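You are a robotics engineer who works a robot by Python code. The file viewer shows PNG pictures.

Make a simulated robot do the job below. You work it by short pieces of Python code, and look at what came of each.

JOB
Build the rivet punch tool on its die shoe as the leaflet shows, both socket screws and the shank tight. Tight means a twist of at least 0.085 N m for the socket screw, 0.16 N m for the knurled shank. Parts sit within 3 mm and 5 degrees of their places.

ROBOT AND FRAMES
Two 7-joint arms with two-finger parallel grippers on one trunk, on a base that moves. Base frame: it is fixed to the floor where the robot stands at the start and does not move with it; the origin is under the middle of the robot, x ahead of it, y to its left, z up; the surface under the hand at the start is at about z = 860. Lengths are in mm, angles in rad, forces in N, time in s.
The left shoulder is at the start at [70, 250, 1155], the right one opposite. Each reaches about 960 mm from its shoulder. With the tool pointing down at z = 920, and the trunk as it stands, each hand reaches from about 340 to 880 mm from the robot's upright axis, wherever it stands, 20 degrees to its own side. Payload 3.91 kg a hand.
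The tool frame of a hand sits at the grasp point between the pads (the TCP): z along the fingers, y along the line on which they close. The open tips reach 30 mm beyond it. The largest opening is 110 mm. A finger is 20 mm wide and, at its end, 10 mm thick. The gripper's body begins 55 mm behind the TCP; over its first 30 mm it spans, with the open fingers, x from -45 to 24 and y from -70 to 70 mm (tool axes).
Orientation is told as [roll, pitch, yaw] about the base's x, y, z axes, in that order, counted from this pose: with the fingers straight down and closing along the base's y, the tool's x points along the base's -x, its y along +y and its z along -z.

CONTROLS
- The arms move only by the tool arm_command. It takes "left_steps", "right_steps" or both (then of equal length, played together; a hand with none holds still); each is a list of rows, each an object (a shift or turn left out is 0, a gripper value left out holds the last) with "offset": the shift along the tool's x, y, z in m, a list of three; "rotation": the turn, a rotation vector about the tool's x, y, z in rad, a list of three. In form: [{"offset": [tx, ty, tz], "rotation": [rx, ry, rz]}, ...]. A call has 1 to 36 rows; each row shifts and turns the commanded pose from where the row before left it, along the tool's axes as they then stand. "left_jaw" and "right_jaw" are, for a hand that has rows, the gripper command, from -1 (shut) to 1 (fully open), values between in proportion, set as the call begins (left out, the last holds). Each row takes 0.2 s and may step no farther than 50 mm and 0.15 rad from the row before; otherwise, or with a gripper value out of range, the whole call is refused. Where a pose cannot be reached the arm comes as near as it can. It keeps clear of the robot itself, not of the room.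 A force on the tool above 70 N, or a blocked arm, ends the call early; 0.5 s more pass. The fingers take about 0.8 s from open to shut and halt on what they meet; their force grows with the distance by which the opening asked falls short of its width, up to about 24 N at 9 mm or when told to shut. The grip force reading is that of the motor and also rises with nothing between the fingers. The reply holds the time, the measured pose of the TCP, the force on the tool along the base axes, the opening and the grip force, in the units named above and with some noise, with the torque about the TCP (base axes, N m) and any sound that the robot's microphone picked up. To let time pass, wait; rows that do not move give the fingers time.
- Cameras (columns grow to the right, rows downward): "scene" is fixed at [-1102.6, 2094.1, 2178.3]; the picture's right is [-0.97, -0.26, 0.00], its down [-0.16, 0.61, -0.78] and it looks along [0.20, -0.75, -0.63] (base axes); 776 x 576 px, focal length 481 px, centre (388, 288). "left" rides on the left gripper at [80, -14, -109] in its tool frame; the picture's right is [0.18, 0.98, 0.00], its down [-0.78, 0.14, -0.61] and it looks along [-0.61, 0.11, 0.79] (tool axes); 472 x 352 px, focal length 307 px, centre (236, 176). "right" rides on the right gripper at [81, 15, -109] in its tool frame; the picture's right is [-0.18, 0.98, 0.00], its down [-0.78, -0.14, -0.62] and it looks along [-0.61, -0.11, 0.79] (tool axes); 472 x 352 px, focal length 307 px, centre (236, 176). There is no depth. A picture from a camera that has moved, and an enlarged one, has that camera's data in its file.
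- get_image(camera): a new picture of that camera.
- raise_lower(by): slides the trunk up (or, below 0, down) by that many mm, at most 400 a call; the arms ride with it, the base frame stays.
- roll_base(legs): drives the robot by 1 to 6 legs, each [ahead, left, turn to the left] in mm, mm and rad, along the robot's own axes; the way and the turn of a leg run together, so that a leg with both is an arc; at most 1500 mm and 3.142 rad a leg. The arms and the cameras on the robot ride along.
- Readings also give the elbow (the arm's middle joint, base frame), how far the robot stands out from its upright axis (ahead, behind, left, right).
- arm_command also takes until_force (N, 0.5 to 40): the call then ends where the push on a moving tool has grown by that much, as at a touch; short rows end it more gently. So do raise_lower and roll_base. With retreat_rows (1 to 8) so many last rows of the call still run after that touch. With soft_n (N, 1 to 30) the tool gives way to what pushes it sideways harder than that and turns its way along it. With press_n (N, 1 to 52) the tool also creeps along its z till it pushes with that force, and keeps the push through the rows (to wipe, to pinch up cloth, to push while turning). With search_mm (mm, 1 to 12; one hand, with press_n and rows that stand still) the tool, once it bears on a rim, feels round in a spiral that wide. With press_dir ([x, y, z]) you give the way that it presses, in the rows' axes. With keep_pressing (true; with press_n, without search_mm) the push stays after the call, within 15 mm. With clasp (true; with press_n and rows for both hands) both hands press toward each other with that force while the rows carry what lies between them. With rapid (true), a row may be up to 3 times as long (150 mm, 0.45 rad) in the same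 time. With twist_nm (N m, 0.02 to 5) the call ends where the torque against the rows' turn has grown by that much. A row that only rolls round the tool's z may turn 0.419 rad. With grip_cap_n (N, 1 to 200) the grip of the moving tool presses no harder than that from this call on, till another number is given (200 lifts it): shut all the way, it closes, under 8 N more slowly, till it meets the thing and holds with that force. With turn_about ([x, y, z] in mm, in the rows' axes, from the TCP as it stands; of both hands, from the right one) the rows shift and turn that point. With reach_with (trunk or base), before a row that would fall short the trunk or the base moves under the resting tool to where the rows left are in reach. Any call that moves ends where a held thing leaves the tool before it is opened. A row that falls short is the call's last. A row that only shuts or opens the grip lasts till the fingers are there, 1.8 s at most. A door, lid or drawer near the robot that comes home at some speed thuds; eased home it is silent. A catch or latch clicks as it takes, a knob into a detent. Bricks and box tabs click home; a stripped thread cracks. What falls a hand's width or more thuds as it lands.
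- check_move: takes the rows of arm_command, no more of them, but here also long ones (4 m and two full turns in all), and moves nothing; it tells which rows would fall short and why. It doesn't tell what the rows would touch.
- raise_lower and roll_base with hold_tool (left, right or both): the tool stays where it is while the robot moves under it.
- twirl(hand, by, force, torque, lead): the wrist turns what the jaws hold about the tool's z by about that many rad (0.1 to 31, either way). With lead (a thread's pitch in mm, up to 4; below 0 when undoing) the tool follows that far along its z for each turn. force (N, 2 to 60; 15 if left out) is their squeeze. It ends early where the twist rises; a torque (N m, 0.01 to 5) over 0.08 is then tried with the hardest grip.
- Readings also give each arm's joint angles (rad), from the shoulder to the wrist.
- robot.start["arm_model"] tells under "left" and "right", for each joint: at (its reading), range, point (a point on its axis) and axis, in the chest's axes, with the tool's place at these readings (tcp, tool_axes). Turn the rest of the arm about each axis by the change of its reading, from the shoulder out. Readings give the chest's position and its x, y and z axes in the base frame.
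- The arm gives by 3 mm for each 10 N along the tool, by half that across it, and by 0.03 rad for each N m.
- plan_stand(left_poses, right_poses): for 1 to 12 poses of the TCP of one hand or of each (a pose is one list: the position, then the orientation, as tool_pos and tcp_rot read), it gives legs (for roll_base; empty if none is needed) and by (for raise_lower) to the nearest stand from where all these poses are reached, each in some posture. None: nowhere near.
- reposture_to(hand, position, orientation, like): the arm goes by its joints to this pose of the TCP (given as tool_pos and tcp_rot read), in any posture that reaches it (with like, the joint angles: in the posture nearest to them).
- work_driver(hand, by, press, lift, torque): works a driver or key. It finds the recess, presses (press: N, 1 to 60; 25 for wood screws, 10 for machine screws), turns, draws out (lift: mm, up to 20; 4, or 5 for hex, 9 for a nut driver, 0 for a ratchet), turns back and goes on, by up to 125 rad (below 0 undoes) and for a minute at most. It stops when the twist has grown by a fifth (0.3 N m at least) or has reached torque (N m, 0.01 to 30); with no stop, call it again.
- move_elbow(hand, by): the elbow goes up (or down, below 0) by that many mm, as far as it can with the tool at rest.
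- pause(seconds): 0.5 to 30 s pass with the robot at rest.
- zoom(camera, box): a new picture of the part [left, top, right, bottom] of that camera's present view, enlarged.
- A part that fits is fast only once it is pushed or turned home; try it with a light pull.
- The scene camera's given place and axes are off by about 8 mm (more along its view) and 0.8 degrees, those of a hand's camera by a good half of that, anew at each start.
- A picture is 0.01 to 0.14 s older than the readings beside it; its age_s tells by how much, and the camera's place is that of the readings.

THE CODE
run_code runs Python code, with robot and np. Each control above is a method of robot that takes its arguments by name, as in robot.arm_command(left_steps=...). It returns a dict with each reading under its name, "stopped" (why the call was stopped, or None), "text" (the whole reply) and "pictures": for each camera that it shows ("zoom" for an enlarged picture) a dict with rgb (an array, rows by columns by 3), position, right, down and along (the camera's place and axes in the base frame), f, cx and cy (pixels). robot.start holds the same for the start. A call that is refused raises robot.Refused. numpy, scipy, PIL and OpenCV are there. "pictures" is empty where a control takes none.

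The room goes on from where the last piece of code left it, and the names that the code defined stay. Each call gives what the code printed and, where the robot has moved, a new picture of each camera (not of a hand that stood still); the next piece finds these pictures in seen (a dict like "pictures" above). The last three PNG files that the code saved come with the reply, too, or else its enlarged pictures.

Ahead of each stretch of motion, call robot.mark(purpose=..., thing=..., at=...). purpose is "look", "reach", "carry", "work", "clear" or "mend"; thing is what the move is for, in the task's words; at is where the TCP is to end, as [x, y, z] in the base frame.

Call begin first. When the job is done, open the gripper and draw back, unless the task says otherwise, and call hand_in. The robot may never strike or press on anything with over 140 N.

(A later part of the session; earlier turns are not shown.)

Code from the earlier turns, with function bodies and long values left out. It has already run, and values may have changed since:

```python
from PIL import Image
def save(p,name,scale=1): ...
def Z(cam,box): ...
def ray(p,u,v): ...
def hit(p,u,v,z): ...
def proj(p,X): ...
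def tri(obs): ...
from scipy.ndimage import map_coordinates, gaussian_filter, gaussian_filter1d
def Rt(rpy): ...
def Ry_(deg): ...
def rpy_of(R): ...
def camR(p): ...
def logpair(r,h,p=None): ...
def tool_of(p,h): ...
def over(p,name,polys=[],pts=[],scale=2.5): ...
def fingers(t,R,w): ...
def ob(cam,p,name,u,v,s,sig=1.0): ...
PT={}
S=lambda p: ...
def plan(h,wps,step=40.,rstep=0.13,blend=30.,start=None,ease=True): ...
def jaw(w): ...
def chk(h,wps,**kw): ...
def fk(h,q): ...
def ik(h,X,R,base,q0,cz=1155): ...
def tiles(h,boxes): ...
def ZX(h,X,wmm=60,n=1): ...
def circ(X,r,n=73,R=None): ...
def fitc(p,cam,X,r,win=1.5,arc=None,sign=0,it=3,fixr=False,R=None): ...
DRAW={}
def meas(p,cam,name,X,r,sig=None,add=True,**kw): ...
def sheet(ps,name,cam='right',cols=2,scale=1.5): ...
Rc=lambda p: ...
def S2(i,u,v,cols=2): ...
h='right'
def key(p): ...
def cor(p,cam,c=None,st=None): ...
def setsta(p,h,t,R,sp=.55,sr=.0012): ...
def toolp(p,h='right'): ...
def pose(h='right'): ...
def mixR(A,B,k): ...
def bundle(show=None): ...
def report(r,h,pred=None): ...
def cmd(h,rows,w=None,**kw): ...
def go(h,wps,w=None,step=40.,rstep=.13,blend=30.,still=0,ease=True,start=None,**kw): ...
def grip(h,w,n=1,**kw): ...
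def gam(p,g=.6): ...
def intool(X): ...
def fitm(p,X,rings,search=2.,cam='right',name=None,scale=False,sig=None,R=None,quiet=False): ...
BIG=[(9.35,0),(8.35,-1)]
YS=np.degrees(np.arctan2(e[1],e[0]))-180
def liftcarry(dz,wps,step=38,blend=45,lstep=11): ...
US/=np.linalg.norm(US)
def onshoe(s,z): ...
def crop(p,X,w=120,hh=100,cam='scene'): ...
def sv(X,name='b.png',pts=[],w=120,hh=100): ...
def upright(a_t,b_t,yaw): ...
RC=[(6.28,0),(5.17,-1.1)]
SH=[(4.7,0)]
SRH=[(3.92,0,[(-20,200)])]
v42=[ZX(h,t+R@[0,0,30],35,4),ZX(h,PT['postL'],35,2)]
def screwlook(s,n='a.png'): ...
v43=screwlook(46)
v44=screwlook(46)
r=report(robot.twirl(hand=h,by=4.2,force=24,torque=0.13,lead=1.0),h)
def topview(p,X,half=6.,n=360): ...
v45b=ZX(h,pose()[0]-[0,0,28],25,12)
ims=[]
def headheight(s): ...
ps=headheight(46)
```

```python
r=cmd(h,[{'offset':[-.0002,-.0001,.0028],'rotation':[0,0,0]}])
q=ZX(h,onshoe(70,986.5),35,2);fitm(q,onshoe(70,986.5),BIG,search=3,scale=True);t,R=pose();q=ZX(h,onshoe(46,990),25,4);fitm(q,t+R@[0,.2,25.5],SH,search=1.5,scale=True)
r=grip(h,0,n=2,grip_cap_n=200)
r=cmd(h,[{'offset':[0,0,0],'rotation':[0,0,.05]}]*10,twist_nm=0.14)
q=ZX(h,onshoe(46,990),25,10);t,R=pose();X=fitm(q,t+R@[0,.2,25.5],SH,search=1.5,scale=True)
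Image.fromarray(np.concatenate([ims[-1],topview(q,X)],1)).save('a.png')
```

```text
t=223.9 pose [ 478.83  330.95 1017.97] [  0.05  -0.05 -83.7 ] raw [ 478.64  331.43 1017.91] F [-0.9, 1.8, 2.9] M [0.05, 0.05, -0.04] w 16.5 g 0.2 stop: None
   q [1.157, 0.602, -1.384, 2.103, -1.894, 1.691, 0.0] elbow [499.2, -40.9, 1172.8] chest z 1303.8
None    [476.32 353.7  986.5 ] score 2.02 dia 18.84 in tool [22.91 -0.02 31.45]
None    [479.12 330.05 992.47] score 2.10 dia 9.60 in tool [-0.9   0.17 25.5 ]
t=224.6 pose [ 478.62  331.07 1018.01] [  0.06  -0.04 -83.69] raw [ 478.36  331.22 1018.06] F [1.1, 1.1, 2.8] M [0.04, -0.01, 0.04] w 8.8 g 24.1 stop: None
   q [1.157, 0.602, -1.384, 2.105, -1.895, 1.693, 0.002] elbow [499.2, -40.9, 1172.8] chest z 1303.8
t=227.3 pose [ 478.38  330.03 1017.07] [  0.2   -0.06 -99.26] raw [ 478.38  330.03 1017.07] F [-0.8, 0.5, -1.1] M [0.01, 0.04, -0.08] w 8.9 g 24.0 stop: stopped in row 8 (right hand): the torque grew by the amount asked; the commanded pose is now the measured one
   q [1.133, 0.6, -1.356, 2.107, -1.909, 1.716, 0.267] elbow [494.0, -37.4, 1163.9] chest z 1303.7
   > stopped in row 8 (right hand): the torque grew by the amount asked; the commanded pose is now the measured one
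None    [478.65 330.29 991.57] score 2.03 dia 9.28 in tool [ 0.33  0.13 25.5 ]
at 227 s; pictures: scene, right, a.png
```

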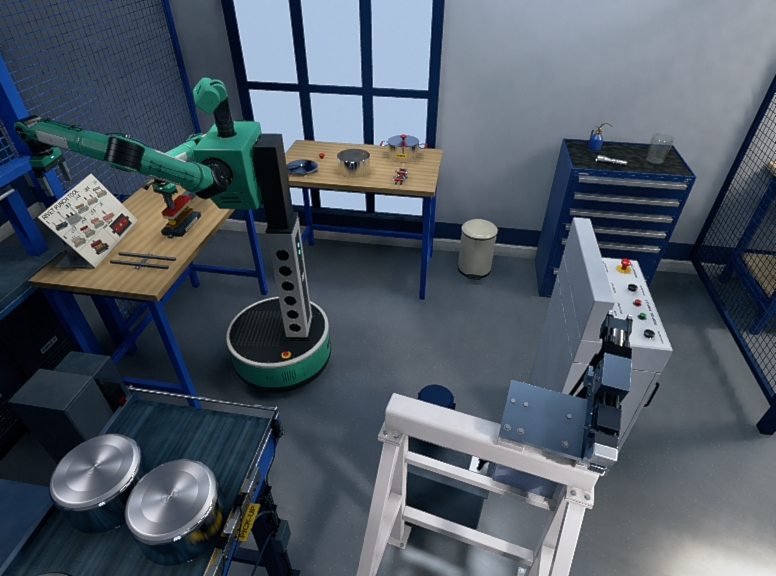

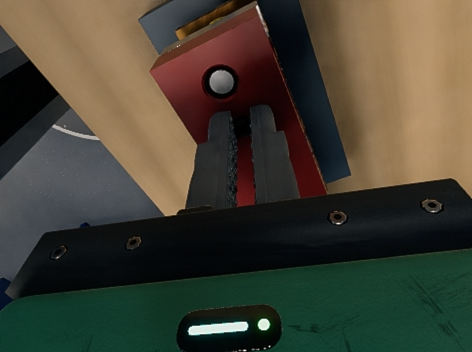

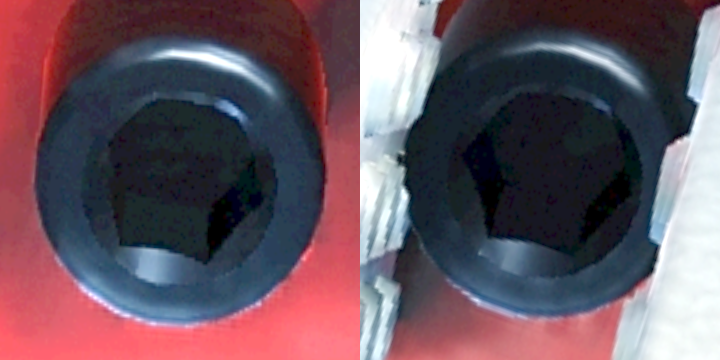

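```python
r=cmd(h,[{'offset':[0,0,-.00008],'rotation':[0,0,.06]}]*5)
M=[r['right_moment'][2]]
for i in range(2):
    r=report(robot.pause(seconds=.5),h);M.append(r['right_moment'][2])
print(M,np.mean(M))
q2=ZX(h,onshoe(46,990),25,10);t,R=pose();X2=fitm(q2,t+R@[0,.2,25.5],SH,search=1.5,scale=True)
Image.fromarray(np.concatenate([ims[-1],topview(q,X),topview(q2,X2)],1)).save('a.png')
```

```text
t=228.6 pose [ 478.54  330.17 1017.32] [  -0.11    0.07 -116.46] raw [ 478.68  330.28 1017.19] F [-3.8, -0.1, -0.2] M [0.01, 0.1, 0.0] w 8.8 g 24.1 stop: None
   q [1.103, 0.595, -1.323, 2.103, -1.92, 1.737, 0.555] elbow [490.7, -38.1, 1152.7] chest z 1303.7
t=229.1 pose [ 478.7   330.3  1017.17] [  -0.14    0.1  -116.55] raw [ 478.7   330.3  1017.17] F [-3.9, 0.2, -0.6] M [-0.01, 0.12, 0.01] w 8.9 g 23.8 stop: None
   q [1.103, 0.595, -1.321, 2.103, -1.92, 1.737, 0.557] elbow [490.7, -38.1, 1152.7] chest z 1304.7
t=229.6 pose [ 478.69  330.29 1017.18] [  -0.14    0.09 -116.56] raw [ 478.69  330.29 1017.18] F [-4.0, 0.7, -0.6] M [0.04, 0.08, -0.02] w 8.9 g 24.1 stop: None
   q [1.103, 0.595, -1.321, 2.103, -1.92, 1.737, 0.557] elbow [490.7, -38.1, 1152.7] chest z 1304.7
[0.0, 0.01, -0.02] -0.0033333333333333335
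None    [478.83 330.29 991.68] score 2.09 dia 9.17 in tool [ 0.02  0.19 25.5 ]
at 230 s; pictures: scene, right, a.png
```

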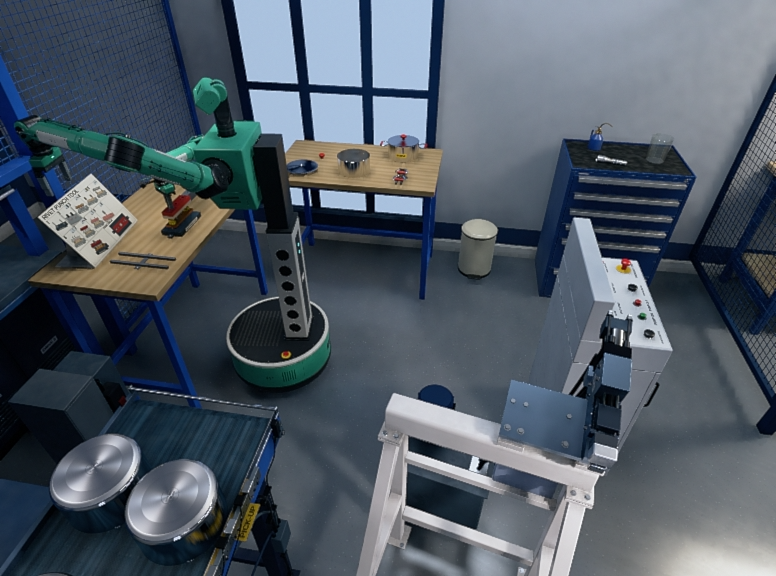

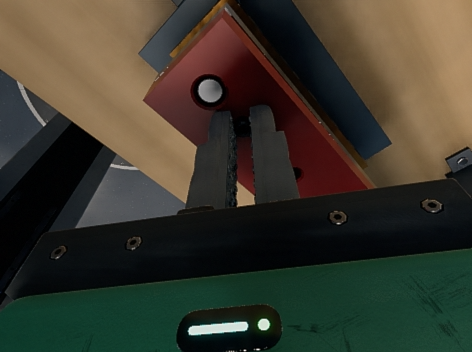

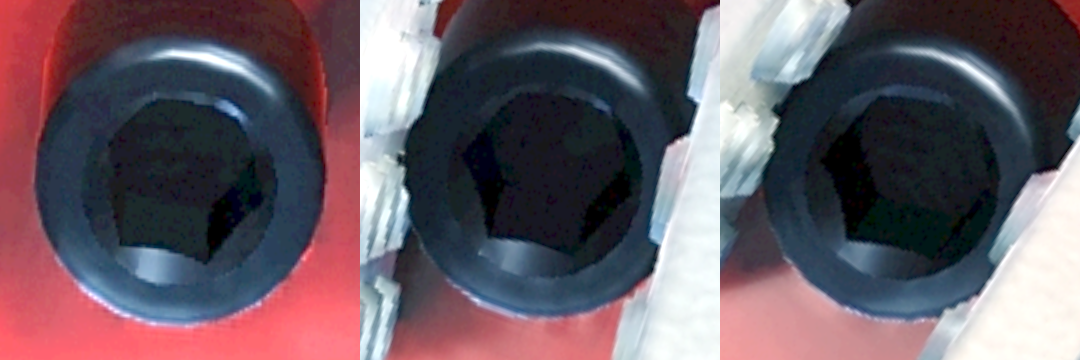

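```python
bundle(['scr1','scr2','shank','postL','postR','bigL','shL'])
robot.mark(purpose='clear',thing='first socket screw',at=[479,330,1050])
r=grip(h,26)
t,R=pose();X=np.r_[PT['scr2'][:2],918.6]
robot.mark(purpose='reach',thing='second socket screw',at=[float(X[0]),float(X[1]),943])
r=go(h,[((t[0],t[1],1060),R),((X[0],X[1],1035),Ry_(YS)),((X[0],X[1],972),Ry_(YS))],blend=22,still=2)
DRAW.clear();v46=[ZX(h,X-[0,0,6],30,4),ZX(h,PT['scr1h'],30,2),ZX(h,PT['shank']-[0,0,20],60,2)]
a=fitm(v46[1],np.r_[PT['scr1h'][:2],904.8],[(3.92,0),(2.92,-1)],search=4,scale=True,name='scr1h');d=(a-PT['scr1h'])*[1,1,0]
a=fitm(v46[0],X+d,SH,search=1.2,scale=True,name='scr2');fitm(v46[0],np.r_[a[:2],904.8],SRH,search=1,scale=True,name='scr2h')
R=Ry_(YS);X=a-R@np.array([0,.25,0])
r=go(h,[((X[0],X[1],962),R),((X[0],X[1],943.2),R)],w=22,step=10,blend=4,still=1)
v47=ZX(h,a-[0,0,6],30,4);hh_=fitm(v47,np.r_[a[:2],904.8],SRH,search=2.5,scale=True,name='scr2h');a=fitm(v47,np.r_[hh_[:2],918.6],SH,search=.7,scale=True,name='scr2')
c=intool(a);sheet([gam(p) for p in v46+[v47]],'a.png')
```

```text
right [-2.39  5.7  -1.1 ] [-0.18 -0.56  0.16] sd [0.26 0.31 0.45] [0.05 0.05 0.05] cost 109.8 dof 207
bigL [475.58 349.9  974.05] sd [0.52 2.87 8.95] res r0.5 r0.4 r0.1
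postL [476.68 354.76 984.82] sd [0.23 0.25 0.6 ] res r0.7 s0.5 r0.1 r0.1 r0.2 r0.1 r0.3
postR [489.04 215.56 979.33] sd [0.22 0.26 0.54] res s1.5 r0.2 r0.3 r0.2
scr1 [609.73 -14.67 918.5 ] sd [0.25 0.39 0.63] res r1.0 r0.8 s0.9 r0.6 r0.4 r0.5
scr2 [612.79 -49.08 918.9 ] sd [0.27 0.46 0.69] res r0.5 s0.2 r0.1
shL [478.02 326.47 979.  ] sd [0.4  3.08 6.82] res r0.5 r0.4
shank [616.83 -94.41 945.66] sd [0.78 0.69 0.94] res s0.5 r0.6
t=230.4 pose [ 478.54  330.31 1017.58] [   0.06    0.2  -116.62] raw [ 478.42  330.33 1017.91] F [-0.2, -0.1, 0.4] M [-0.02, -0.02, 0.0] w 25.7 g 0.0 stop: None
   q [1.105, 0.597, -1.323, 2.108, -1.925, 1.737, 0.559] elbow [489.3, -38.0, 1155.0] chest z 1304.8
t=234.2 pose [614.06 -49.87 975.62] [  0.01  -0.14 -84.96] raw [614.06 -49.87 975.62] F [-0.9, -0.4, -0.6] M [0.0, 0.02, -0.01] w 25.7 g 0.0 stop: None
   q [1.002, 1.361, -1.276, 1.81, -1.749, 1.342, -0.974] elbow [317.8, -263.2, 1253.8] chest z 1304.8
scr1h   [610.29 -14.24 904.8 ] score 2.82 dia 8.05 in tool [36.   -0.64 70.74]
scr2    [613.38 -49.07 918.6 ] score 2.81 dia 9.40 in tool [ 1.   -0.62 57.02]
scr2h   [613.37 -49.03 904.8 ] score 2.88 dia 7.88 in tool [ 1.07 -0.63 70.82]
t=235.5 pose [613.1  -47.88 942.61] [ -0.04  -0.07 -84.93] raw [613.09 -47.3  942.33] F [0.8, 1.1, -0.5] M [0.02, -0.02, -0.01] w 21.8 g 0.0 stop: None
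   q [0.956, 1.332, -1.297, 1.778, -1.782, 1.281, -0.969] elbow [323.8, -259.8, 1245.4] chest z 1304.8
scr2h   [612.62 -49.67 904.8 ] score 2.74 dia 7.83 in tool [-1.69 -0.61 37.81]
scr2    [612.59 -49.7  918.6 ] score 2.33 dia 9.32 in tool [-1.74 -0.65 24.01]
at 236 s; pictures: scene, right, a.png
```

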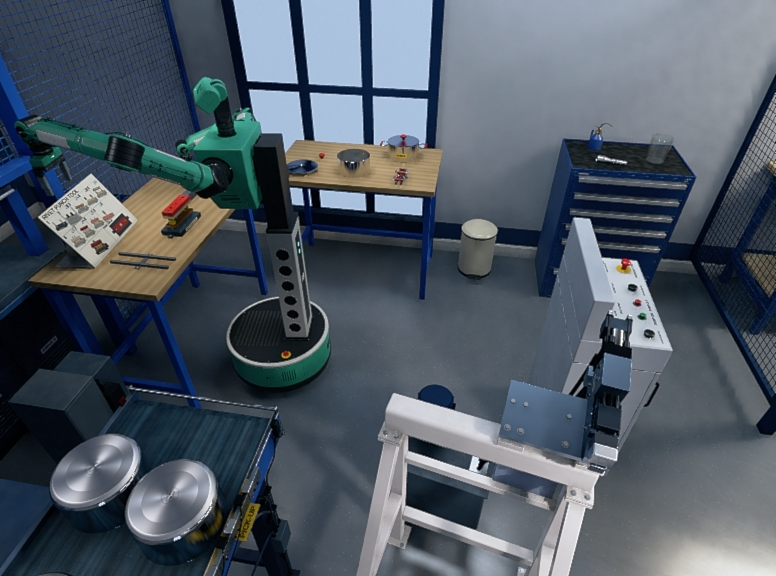

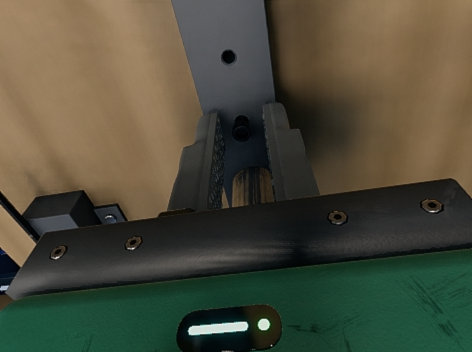

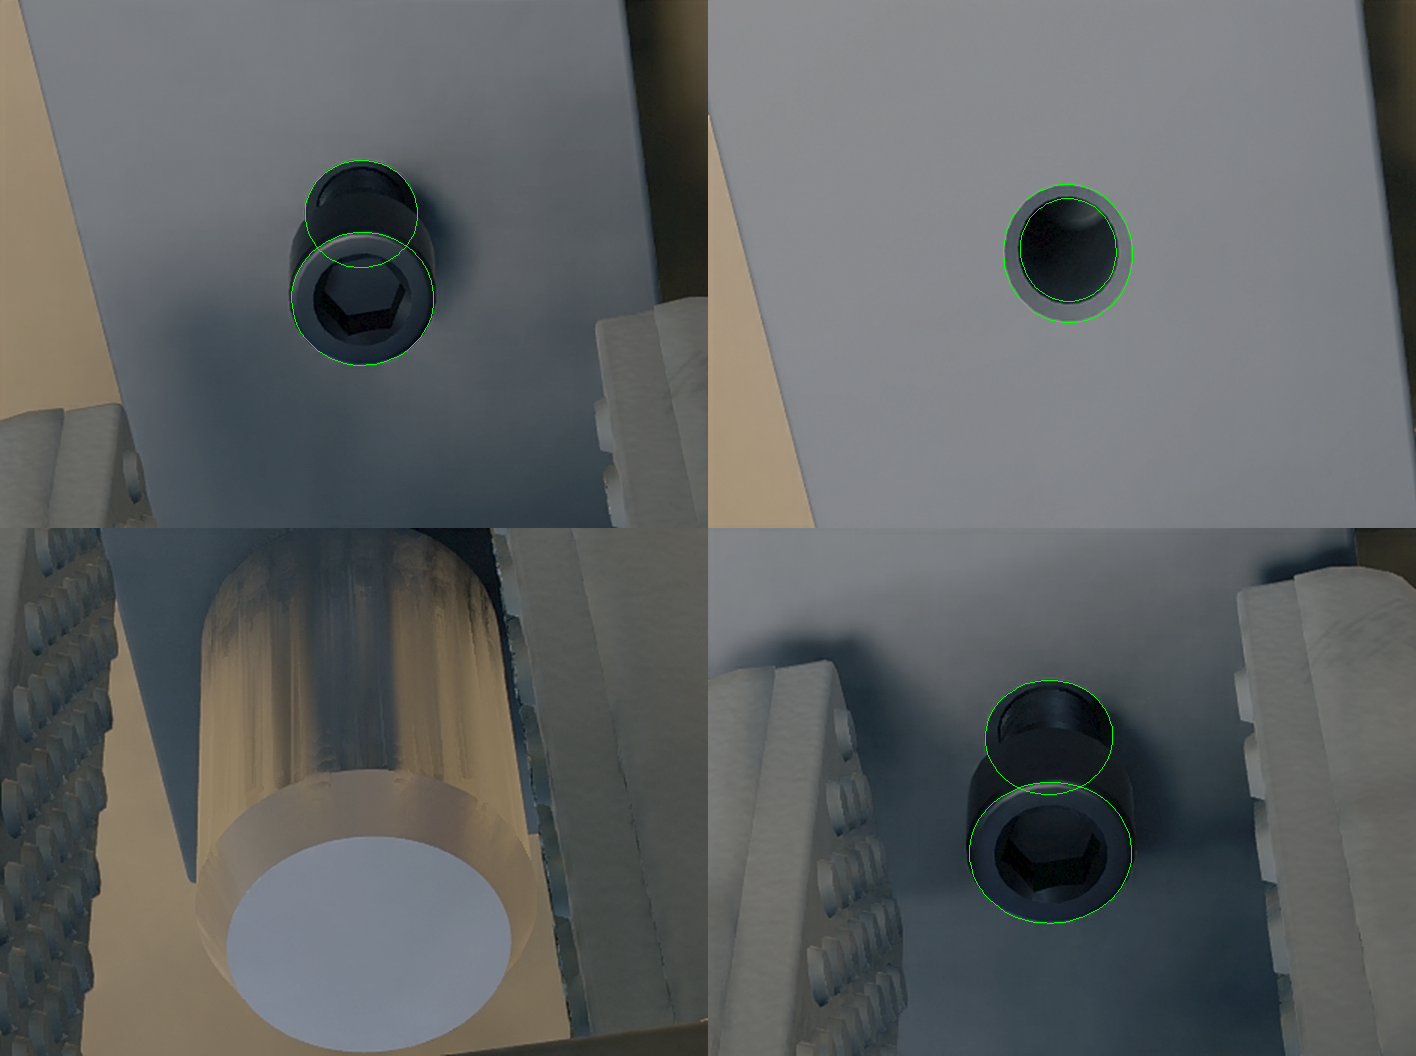

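```python
fitm(v46[2],PT['shank'],[(11,0)],search=3,scale=True,name='shank')
r=cmd(h,[{'offset':[-.0018,-.0008,-.0007],'rotation':[0,0,0]}])
v48=ZX(h,a-[0,0,6],30,4);hh_=fitm(v48,np.r_[a[:2],904.8],SRH,search=2.5,scale=True,name='scr2h');a=fitm(v48,np.r_[hh_[:2],918.6],SH,search=.7,scale=True,name='scr2');c=intool(a)
r=grip(h,0)
X=onshoe(-46,986.5);t,R=pose()
if r['right_grasp_force']>18 and 6<r['right_width']<11:
    robot.mark(purpose='carry',thing='second socket screw',at=[float(X[0]),float(X[1]),1021])
    r=liftcarry(30,[((t[0],t[1],1060),Ry_(YS)),((X[0],X[1],1085),Ry_(YS)),((X[0],X[1],1056),Ry_(YS))],lstep=10)
    DRAW.clear();t,R=pose()
    v49=[ZX(h,X+[0,0,5],30,4),ZX(h,t+R@[0,0,40],40,4),ZX(h,onshoe(0,986.5),35,2)]
    g=fitm(v49[2],onshoe(0,986.5),RC,search=4,scale=True,name='cen');b=fitm(v49[0],g-46*US,[(3.98,0,[(-20,200)]),(3,-1,[(0,180)])],search=1,name='shR');a=fitm(v49[1],t+R@[0,.3,c[2]],SH,search=1.2,scale=True);tip=fitm(v49[1],a+R@[0,0,33.2],[(2.97,0,[(5,185)])],search=1.5)
    sheet([gam(p) for p in v49],'a.png')
```

```text
shank   [617.32 -94.65 945.66] score 2.53 dia 22.24 in tool [-44.82  -0.7   30.07]
t=236.1 pose [612.68 -49.81 942.9 ] [ -0.04  -0.08 -84.95] raw [612.92 -49.88 942.46] F [1.1, 0.5, 0.6] M [-0.05, -0.02, 0.0] w 21.8 g 0.0 stop: None
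   q [0.955, 1.335, -1.297, 1.777, -1.78, 1.279, -0.974] elbow [323.7, -259.9, 1244.2] chest z 1304.8
scr2h   [612.25 -49.87 904.8 ] score 2.66 dia 7.90 in tool [ 0.03 -0.41 38.11]
scr2    [612.2  -49.96 918.6 ] score 2.17 dia 9.35 in tool [-0.07 -0.47 24.31]
t=236.7 pose [612.44 -49.82 942.56] [ -0.08  -0.09 -84.95] raw [612.09 -49.83 942.06] F [0.4, 0.0, 0.6] M [0.03, 0.0, -0.02] w 9.0 g 23.8 stop: None
   q [0.955, 1.335, -1.297, 1.778, -1.78, 1.279, -0.972] elbow [322.6, -257.2, 1244.4] chest z 1304.8
t=241.0 pose [ 485.85  239.13 1055.44] [  0.12  -0.05 -84.96] raw [ 485.42  239.05 1055.21] F [-0.6, 0.0, -0.9] M [-0.02, -0.02, -0.02] w 9.0 g 23.8 stop: None
   q [1.169, 0.859, -1.295, 2.241, -1.799, 1.703, -0.096] elbow [458.6, -127.5, 1202.8] chest z 1304.0
cen     [483.03 284.53 986.5 ] score 3.14 dia 12.58 in tool [45.53  1.04 68.9 ]
shR     [487.17 238.68 986.5 ] score 2.44 dia 7.96 in tool [-0.51  1.13 68.94]
None    [ 486.06  238.84 1031.13] score 2.02 dia 9.16 in tool [-0.29  0.14 24.31]
None    [486.25 238.49 997.93] score 3.01 dia 5.94 in tool [-0.62  0.23 57.51]
at 241 s; pictures: scene, right, a.png
```

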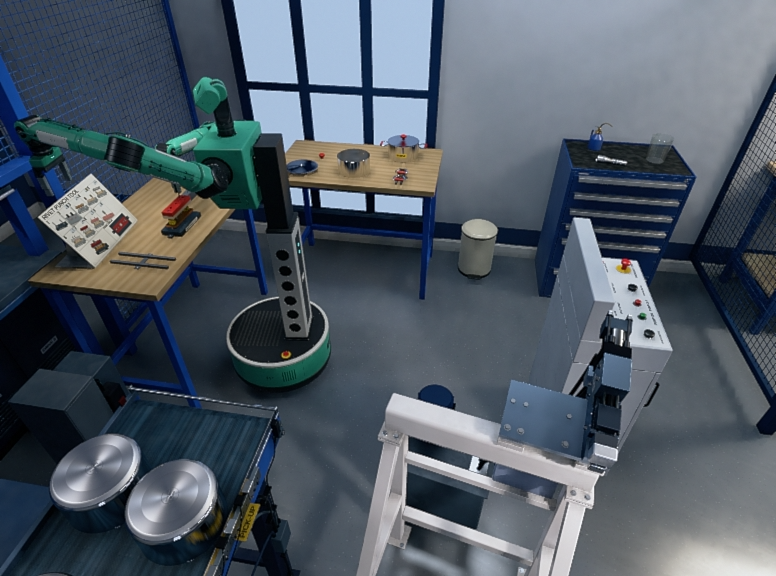

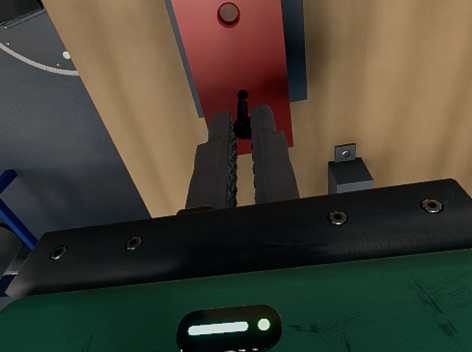

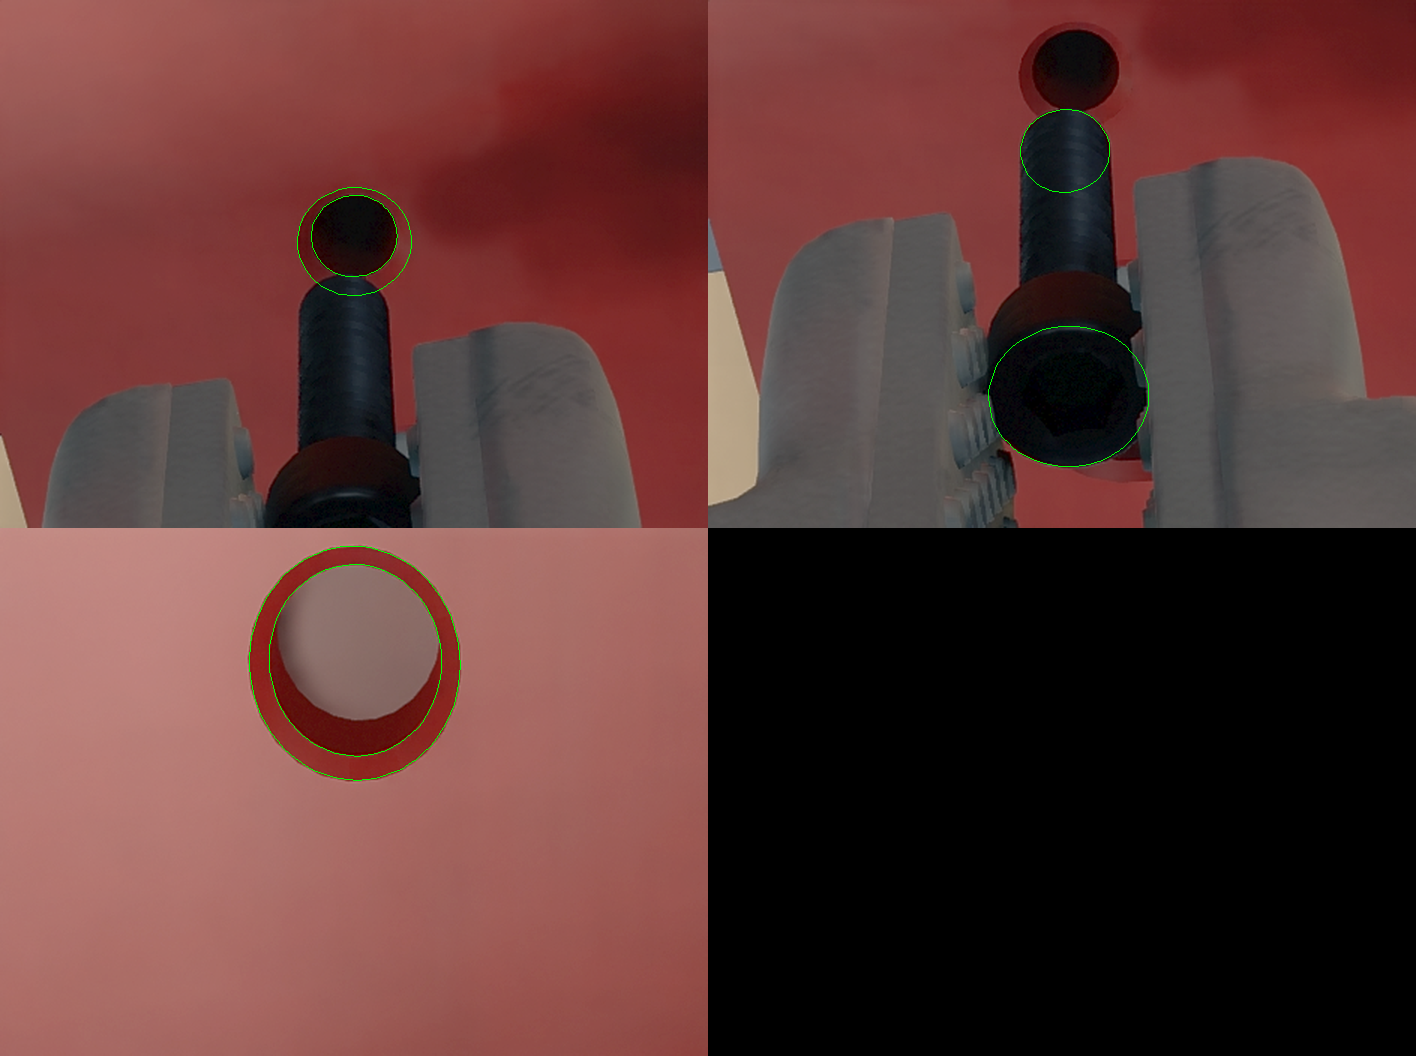

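```python
t,R=pose();X1=b-R@np.array([-.45,.2,57])
r=go(h,[((X1[0],X1[1],1049),R),((X1[0],X1[1],1016),R)],step=2.8,blend=1,ease=False,until_force=6)
DRAW.clear();t,R=pose();v50=[ZX(h,t+R@[0,0,30],35,4),ZX(h,onshoe(0,986.5),35,2)]
g=fitm(v50[1],onshoe(0,986.5),RC,search=3,scale=True,name='cen');a=fitm(v50[0],t+R@[0,.3,24.3],SH,search=1.2,scale=True)
sheet([gam(p) for p in v50],'a.png');s50=sv(onshoe(0,995),w=100,hh=75)
```

```text
t=244.6 pose [ 486.29  239.   1020.16] [  0.09  -0.08 -84.98] raw [ 486.29  239.   1020.16] F [-0.2, 0.4, -1.4] M [0.0, 0.03, -0.01] w 9.0 g 24.0 stop: stopped in row 15 (right hand): the force on the tool changed by as much as was asked; the commanded pose now lies on the row's line, as far along as the tool got
   q [1.114, 0.86, -1.332, 2.218, -1.88, 1.653, -0.117] elbow [450.5, -131.7, 1187.0] chest z 1303.9
   > stopped in row 15 (right hand): the force on the tool changed by as much as was asked; the commanded pose now lies on the row's line, as far along as the tool got
cen     [482.7  284.78 986.5 ] score 3.10 dia 12.55 in tool [45.97  0.37 33.6 ]
None    [486.54 238.92 995.86] score 1.95 dia 9.54 in tool [-0.06  0.2  24.3 ]
at 245 s; pictures: scene, right, a.png, b.png
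```

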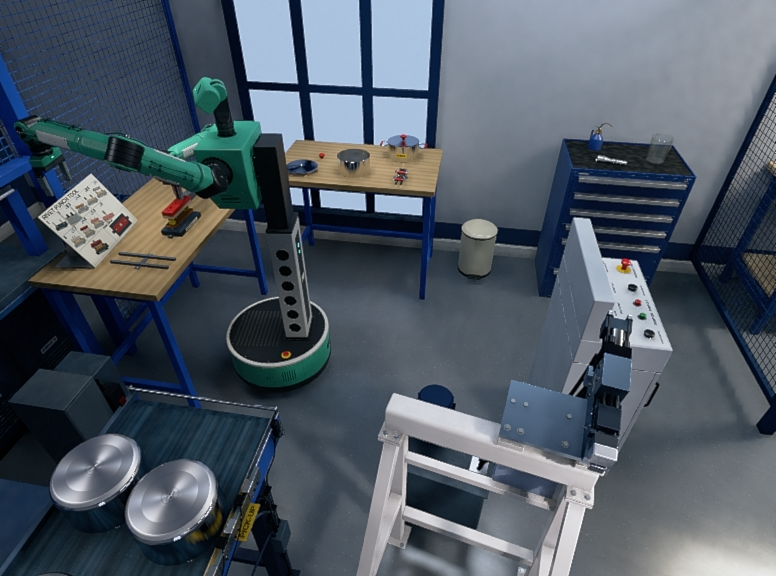

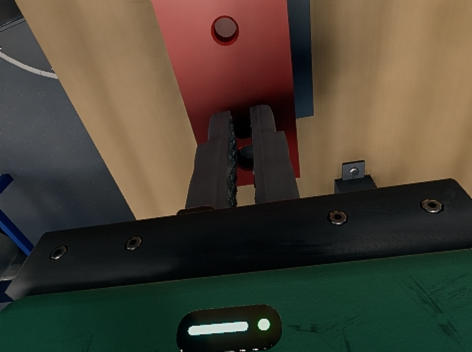

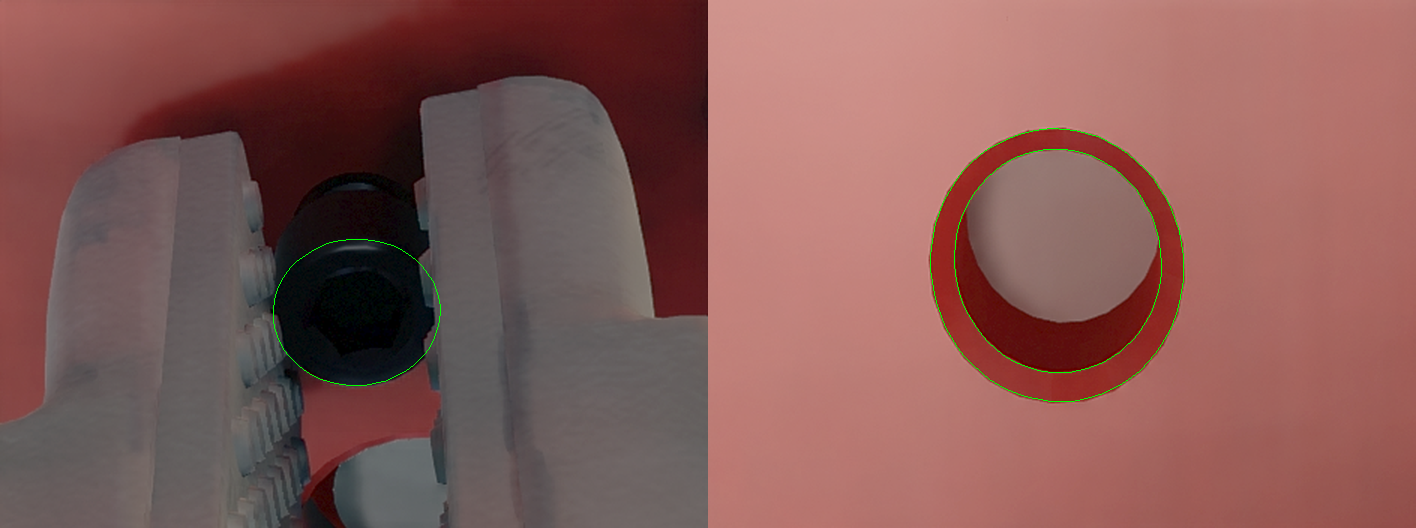

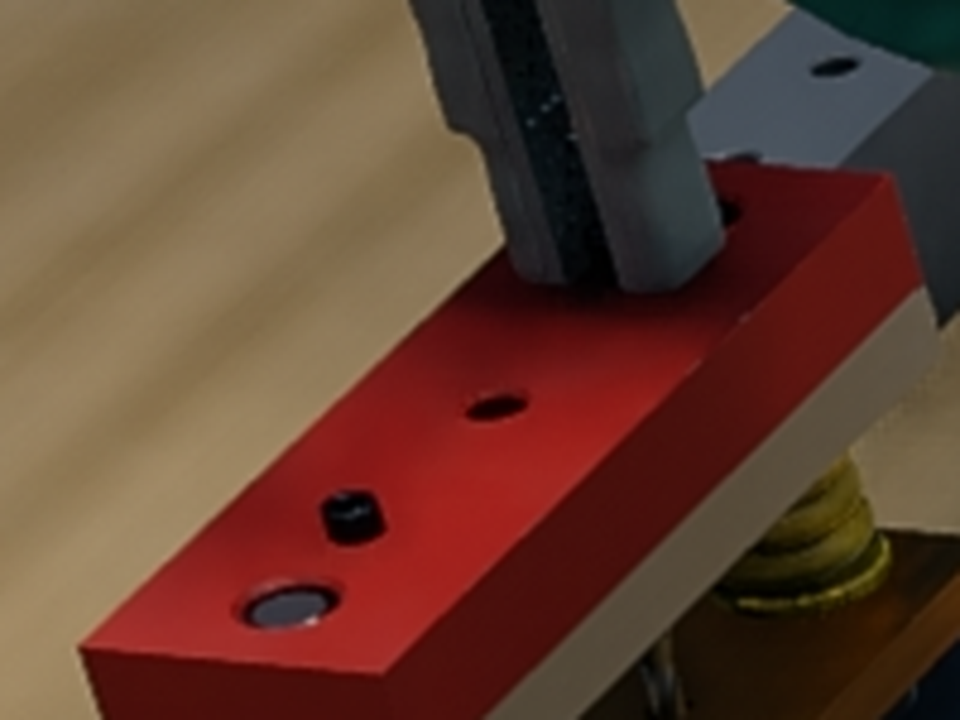

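```python
robot.mark(purpose='work',thing='second socket screw',at=[486,239,1019])
r=report(robot.twirl(hand=h,by=27,force=24,torque=0.12,lead=0.33),h)
DRAW.clear();t,R=pose();q3=ZX(h,onshoe(-46,990),25,10);X3=fitm(q3,t+R@[0,.2,27],SH,search=2.5,scale=True)
Image.fromarray(topview(q3,X3)).save('a.png');s51=sv(onshoe(0,995),w=100,hh=75)
```

```text
t=306.9 pose [ 486.59  238.08 1017.87] [  0.58   0.25 -48.12] raw [ 486.59  238.08 1017.87] F [-0.1, 0.3, 1.0] M [0.01, -0.03, -0.06] w 16.3 g 0.0 stop: None
   q [0.988, 0.84, -1.196, 2.22, -1.927, 1.721, -0.792] elbow [440.6, -128.6, 1157.6] chest z 1304.0
   > fingers rolled: 25.517
   > strokes: 12
None    [487.14 237.88 990.87] score 1.53 dia 9.67 in tool [-0.63 -0.   27.  ]
at 307 s; pictures: scene, right, a.png, b.png
```

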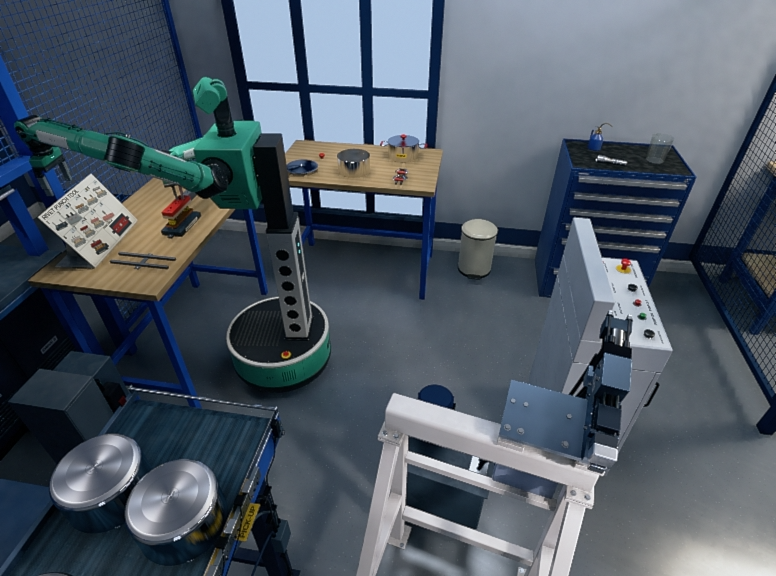

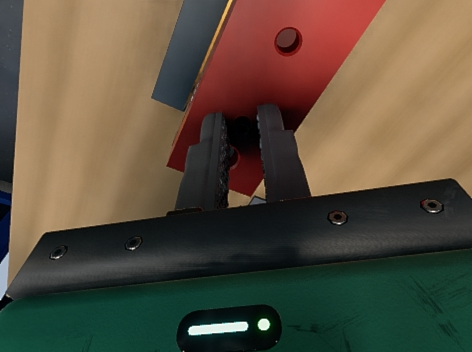

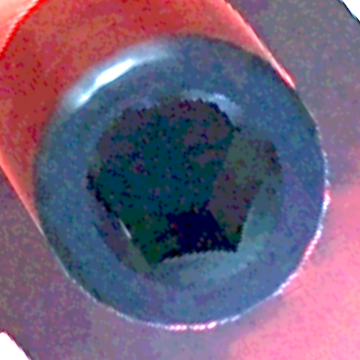

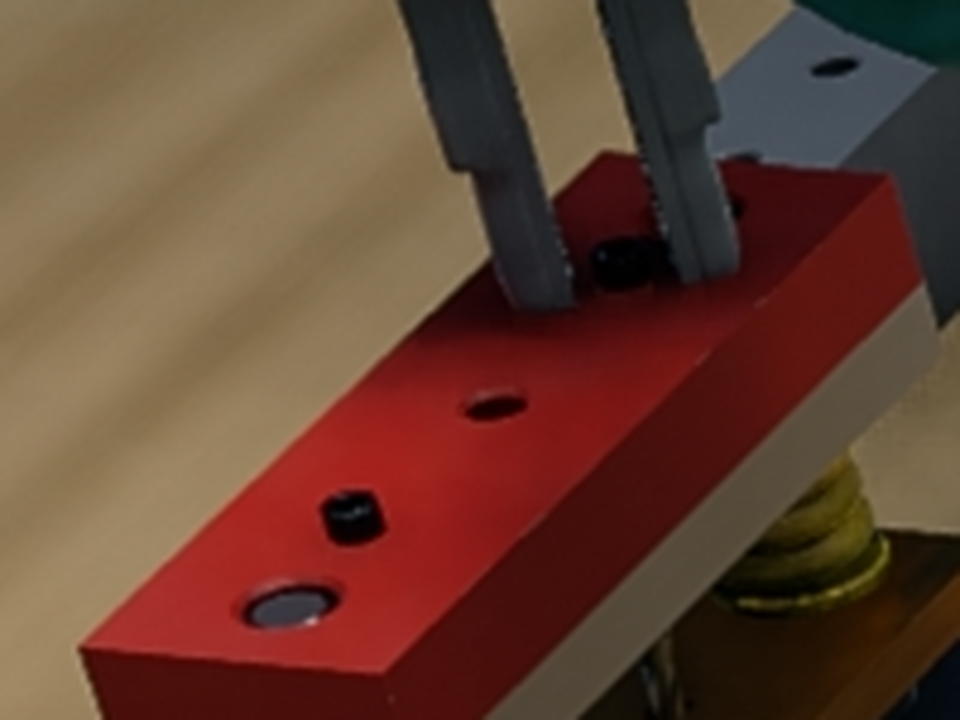

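```python
DRAW.clear();ps=[ZX(h,onshoe(0,986.5),30,3),ZX(h,onshoe(-70,986.5),35,4),q3]
c0=fitm(ps[0],onshoe(0,986.5),RC,search=3,scale=True);g=fitm(ps[1],c0-70*US,BIG,search=1)
ax=c0-46*US;X=fitm(q3,ax+[0,0,5.5],SH,search=1.5,scale=True);d=X-Rc(q3)['position'];d/=-d[2]
k=((ax-X)[:2]@d[:2])/(d[:2]@d[:2]);print('head top over plate',5.5-k,'miss',(X+k*d-ax)[:2],intool(ax))
sheet([gam(p) for p in ps],'a.png',scale=1)
q=crop(ZX('scene',onshoe(0,990),130,8),onshoe(0,990),70,50)
over(S(q),'b.png',[circ(onshoe(s_,z),4.85) for s_ in (-46,46) for z in (986.5,992.4)],scale=8)
```

```text
None    [482.67 283.99 986.5 ] score 2.93 dia 12.52 in tool [36.66 27.41 31.81]
None    [489.06 214.72 986.5 ] score 1.21 dia 18.70 in tool [-19.18 -14.07  31.14]
None    [486.78 238.4  992.  ] score 1.53 dia 9.59 in tool [-0.    0.1  25.87]
head top over plate 5.224178446463291 miss [0.16 0.11] [-0.15 -0.17 31.37]
at 307 s; pictures: a.png, b.png
```

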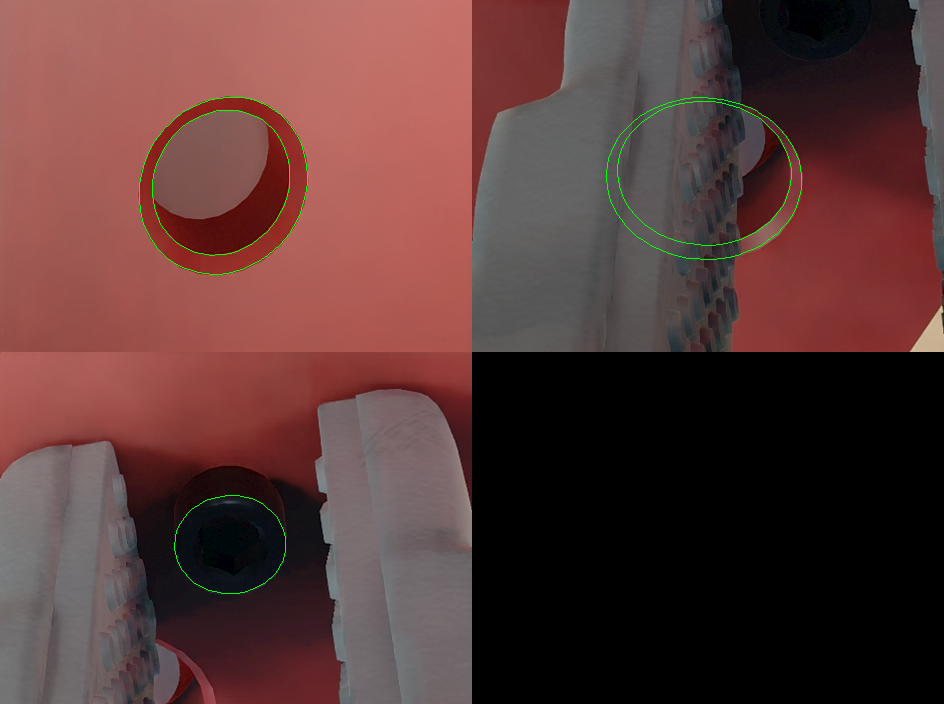

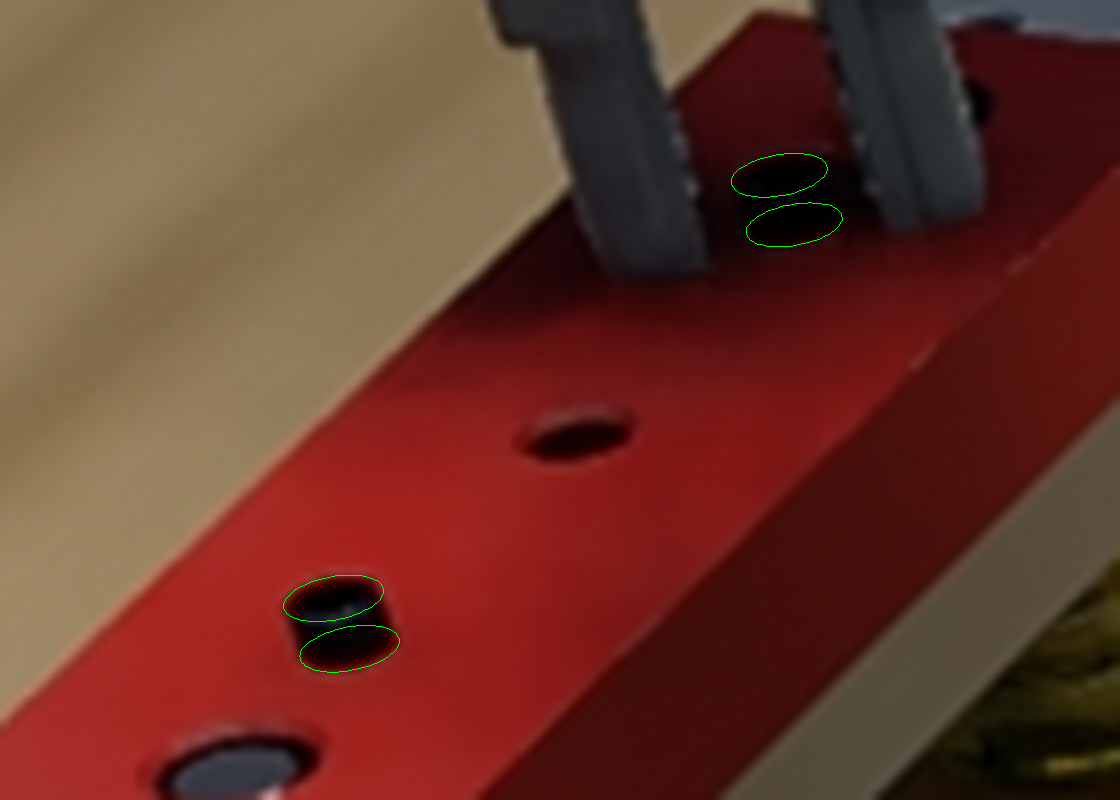

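```python
r=cmd(h,[{'offset':[0,0,-.0011],'rotation':[0,0,0]}])
r=grip(h,0,n=2)
r=cmd(h,[{'offset':[0,0,0],'rotation':[0,0,.06]}]*30,twist_nm=0.10)
DRAW.clear();t,R=pose();q4=ZX(h,onshoe(-46,990),25,10);X4=fitm(q4,t+R@[0,.2,27],SH,search=2,scale=True)
Image.fromarray(np.concatenate([topview(q3,X3),topview(q4,X4)],1)).save('a.png')
```

```text
t=307.4 pose [ 486.83  238.16 1019.29] [  0.58   0.25 -48.13] raw [ 487.02  238.24 1019.56] F [-0.6, -0.1, -0.8] M [-0.02, 0.01, -0.01] w 16.3 g 0.0 stop: None
   q [0.99, 0.841, -1.194, 2.22, -1.925, 1.721, -0.792] elbow [441.4, -129.3, 1155.9] chest z 1304.0
t=308.2 pose [ 486.88  238.3  1019.48] [  0.57   0.25 -48.13] raw [ 486.95  238.49 1019.73] F [-0.7, -0.9, -0.3] M [0.0, -0.02, -0.01] w 8.7 g 24.0 stop: None
   q [0.991, 0.84, -1.194, 2.22, -1.923, 1.723, -0.791] elbow [442.3, -127.9, 1155.1] chest z 1304.0
t=310.6 pose [ 486.13  238.32 1021.11] [  0.32   0.31 -64.33] raw [ 486.13  238.32 1021.11] F [0.3, 0.5, 0.5] M [-0.03, 0.01, 0.03] w 7.9 g 24.0 stop: stopped in row 6 (right hand): the torque grew by the amount asked; the commanded pose is now the measured one
   q [0.969, 0.833, -1.166, 2.22, -1.93, 1.745, -0.513] elbow [438.4, -129.8, 1151.6] chest z 1304.0
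   > stopped in row 6 (right hand): the torque grew by the amount asked; the commanded pose is now the measured one
None    [486.22 239.33 994.11] score 1.42 dia 9.49 in tool [ 0.73  0.36 27.  ]
at 311 s; pictures: scene, right, a.png
```

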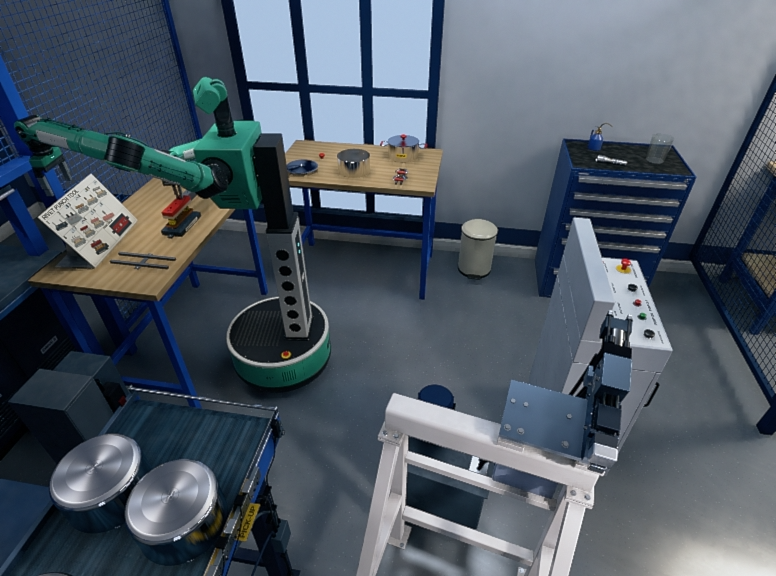

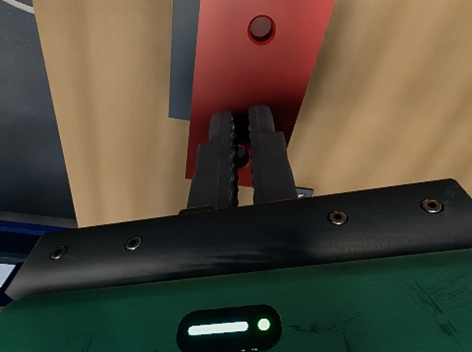

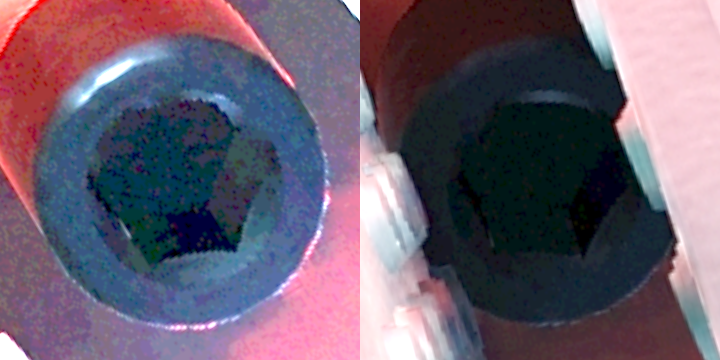

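```python
r=cmd(h,[{'offset':[0,0,.00015],'rotation':[0,0,.07]}]*10)
DRAW.clear();t,R=pose();q5=ZX(h,onshoe(-46,990),25,12);X5=fitm(q5,t+R@[0,.2,27],SH,search=2,scale=True)
def tv(p,X,top=40):
    n=360;g=np.linspace(-6,6,n);W=np.array(X)+np.stack(list(np.meshgrid(g,-g))+[np.zeros((n,n))],-1);q=proj(Rc(p),W)
    im=map_coordinates(p['rgb'].astype(float).mean(-1),[q[...,1]-.5,q[...,0]-.5],order=1);m=im[90:270,90:270]
    return (255*np.clip((im-m.min())/(np.percentile(m,98)-m.min()),0,1)**.8).astype('uint8')
Image.fromarray(np.concatenate([tv(q3,X3),tv(q4,X4),tv(q5,X5)],1)).save('a.png')
```

```text
t=312.8 pose [ 486.3   238.83 1020.09] [   0.02    0.39 -104.03] raw [ 486.44  239.24 1020.48] F [0.3, 0.0, 2.0] M [-0.03, 0.02, 0.02] w 9.0 g 23.6 stop: None
   q [0.906, 0.81, -1.093, 2.218, -1.955, 1.794, 0.161] elbow [435.1, -125.1, 1132.6] chest z 1304.1
None    [486.73 239.22 993.09] score 2.20 dia 9.16 in tool [ 0.3   0.32 27.  ]
at 313 s; pictures: scene, right, a.png
```

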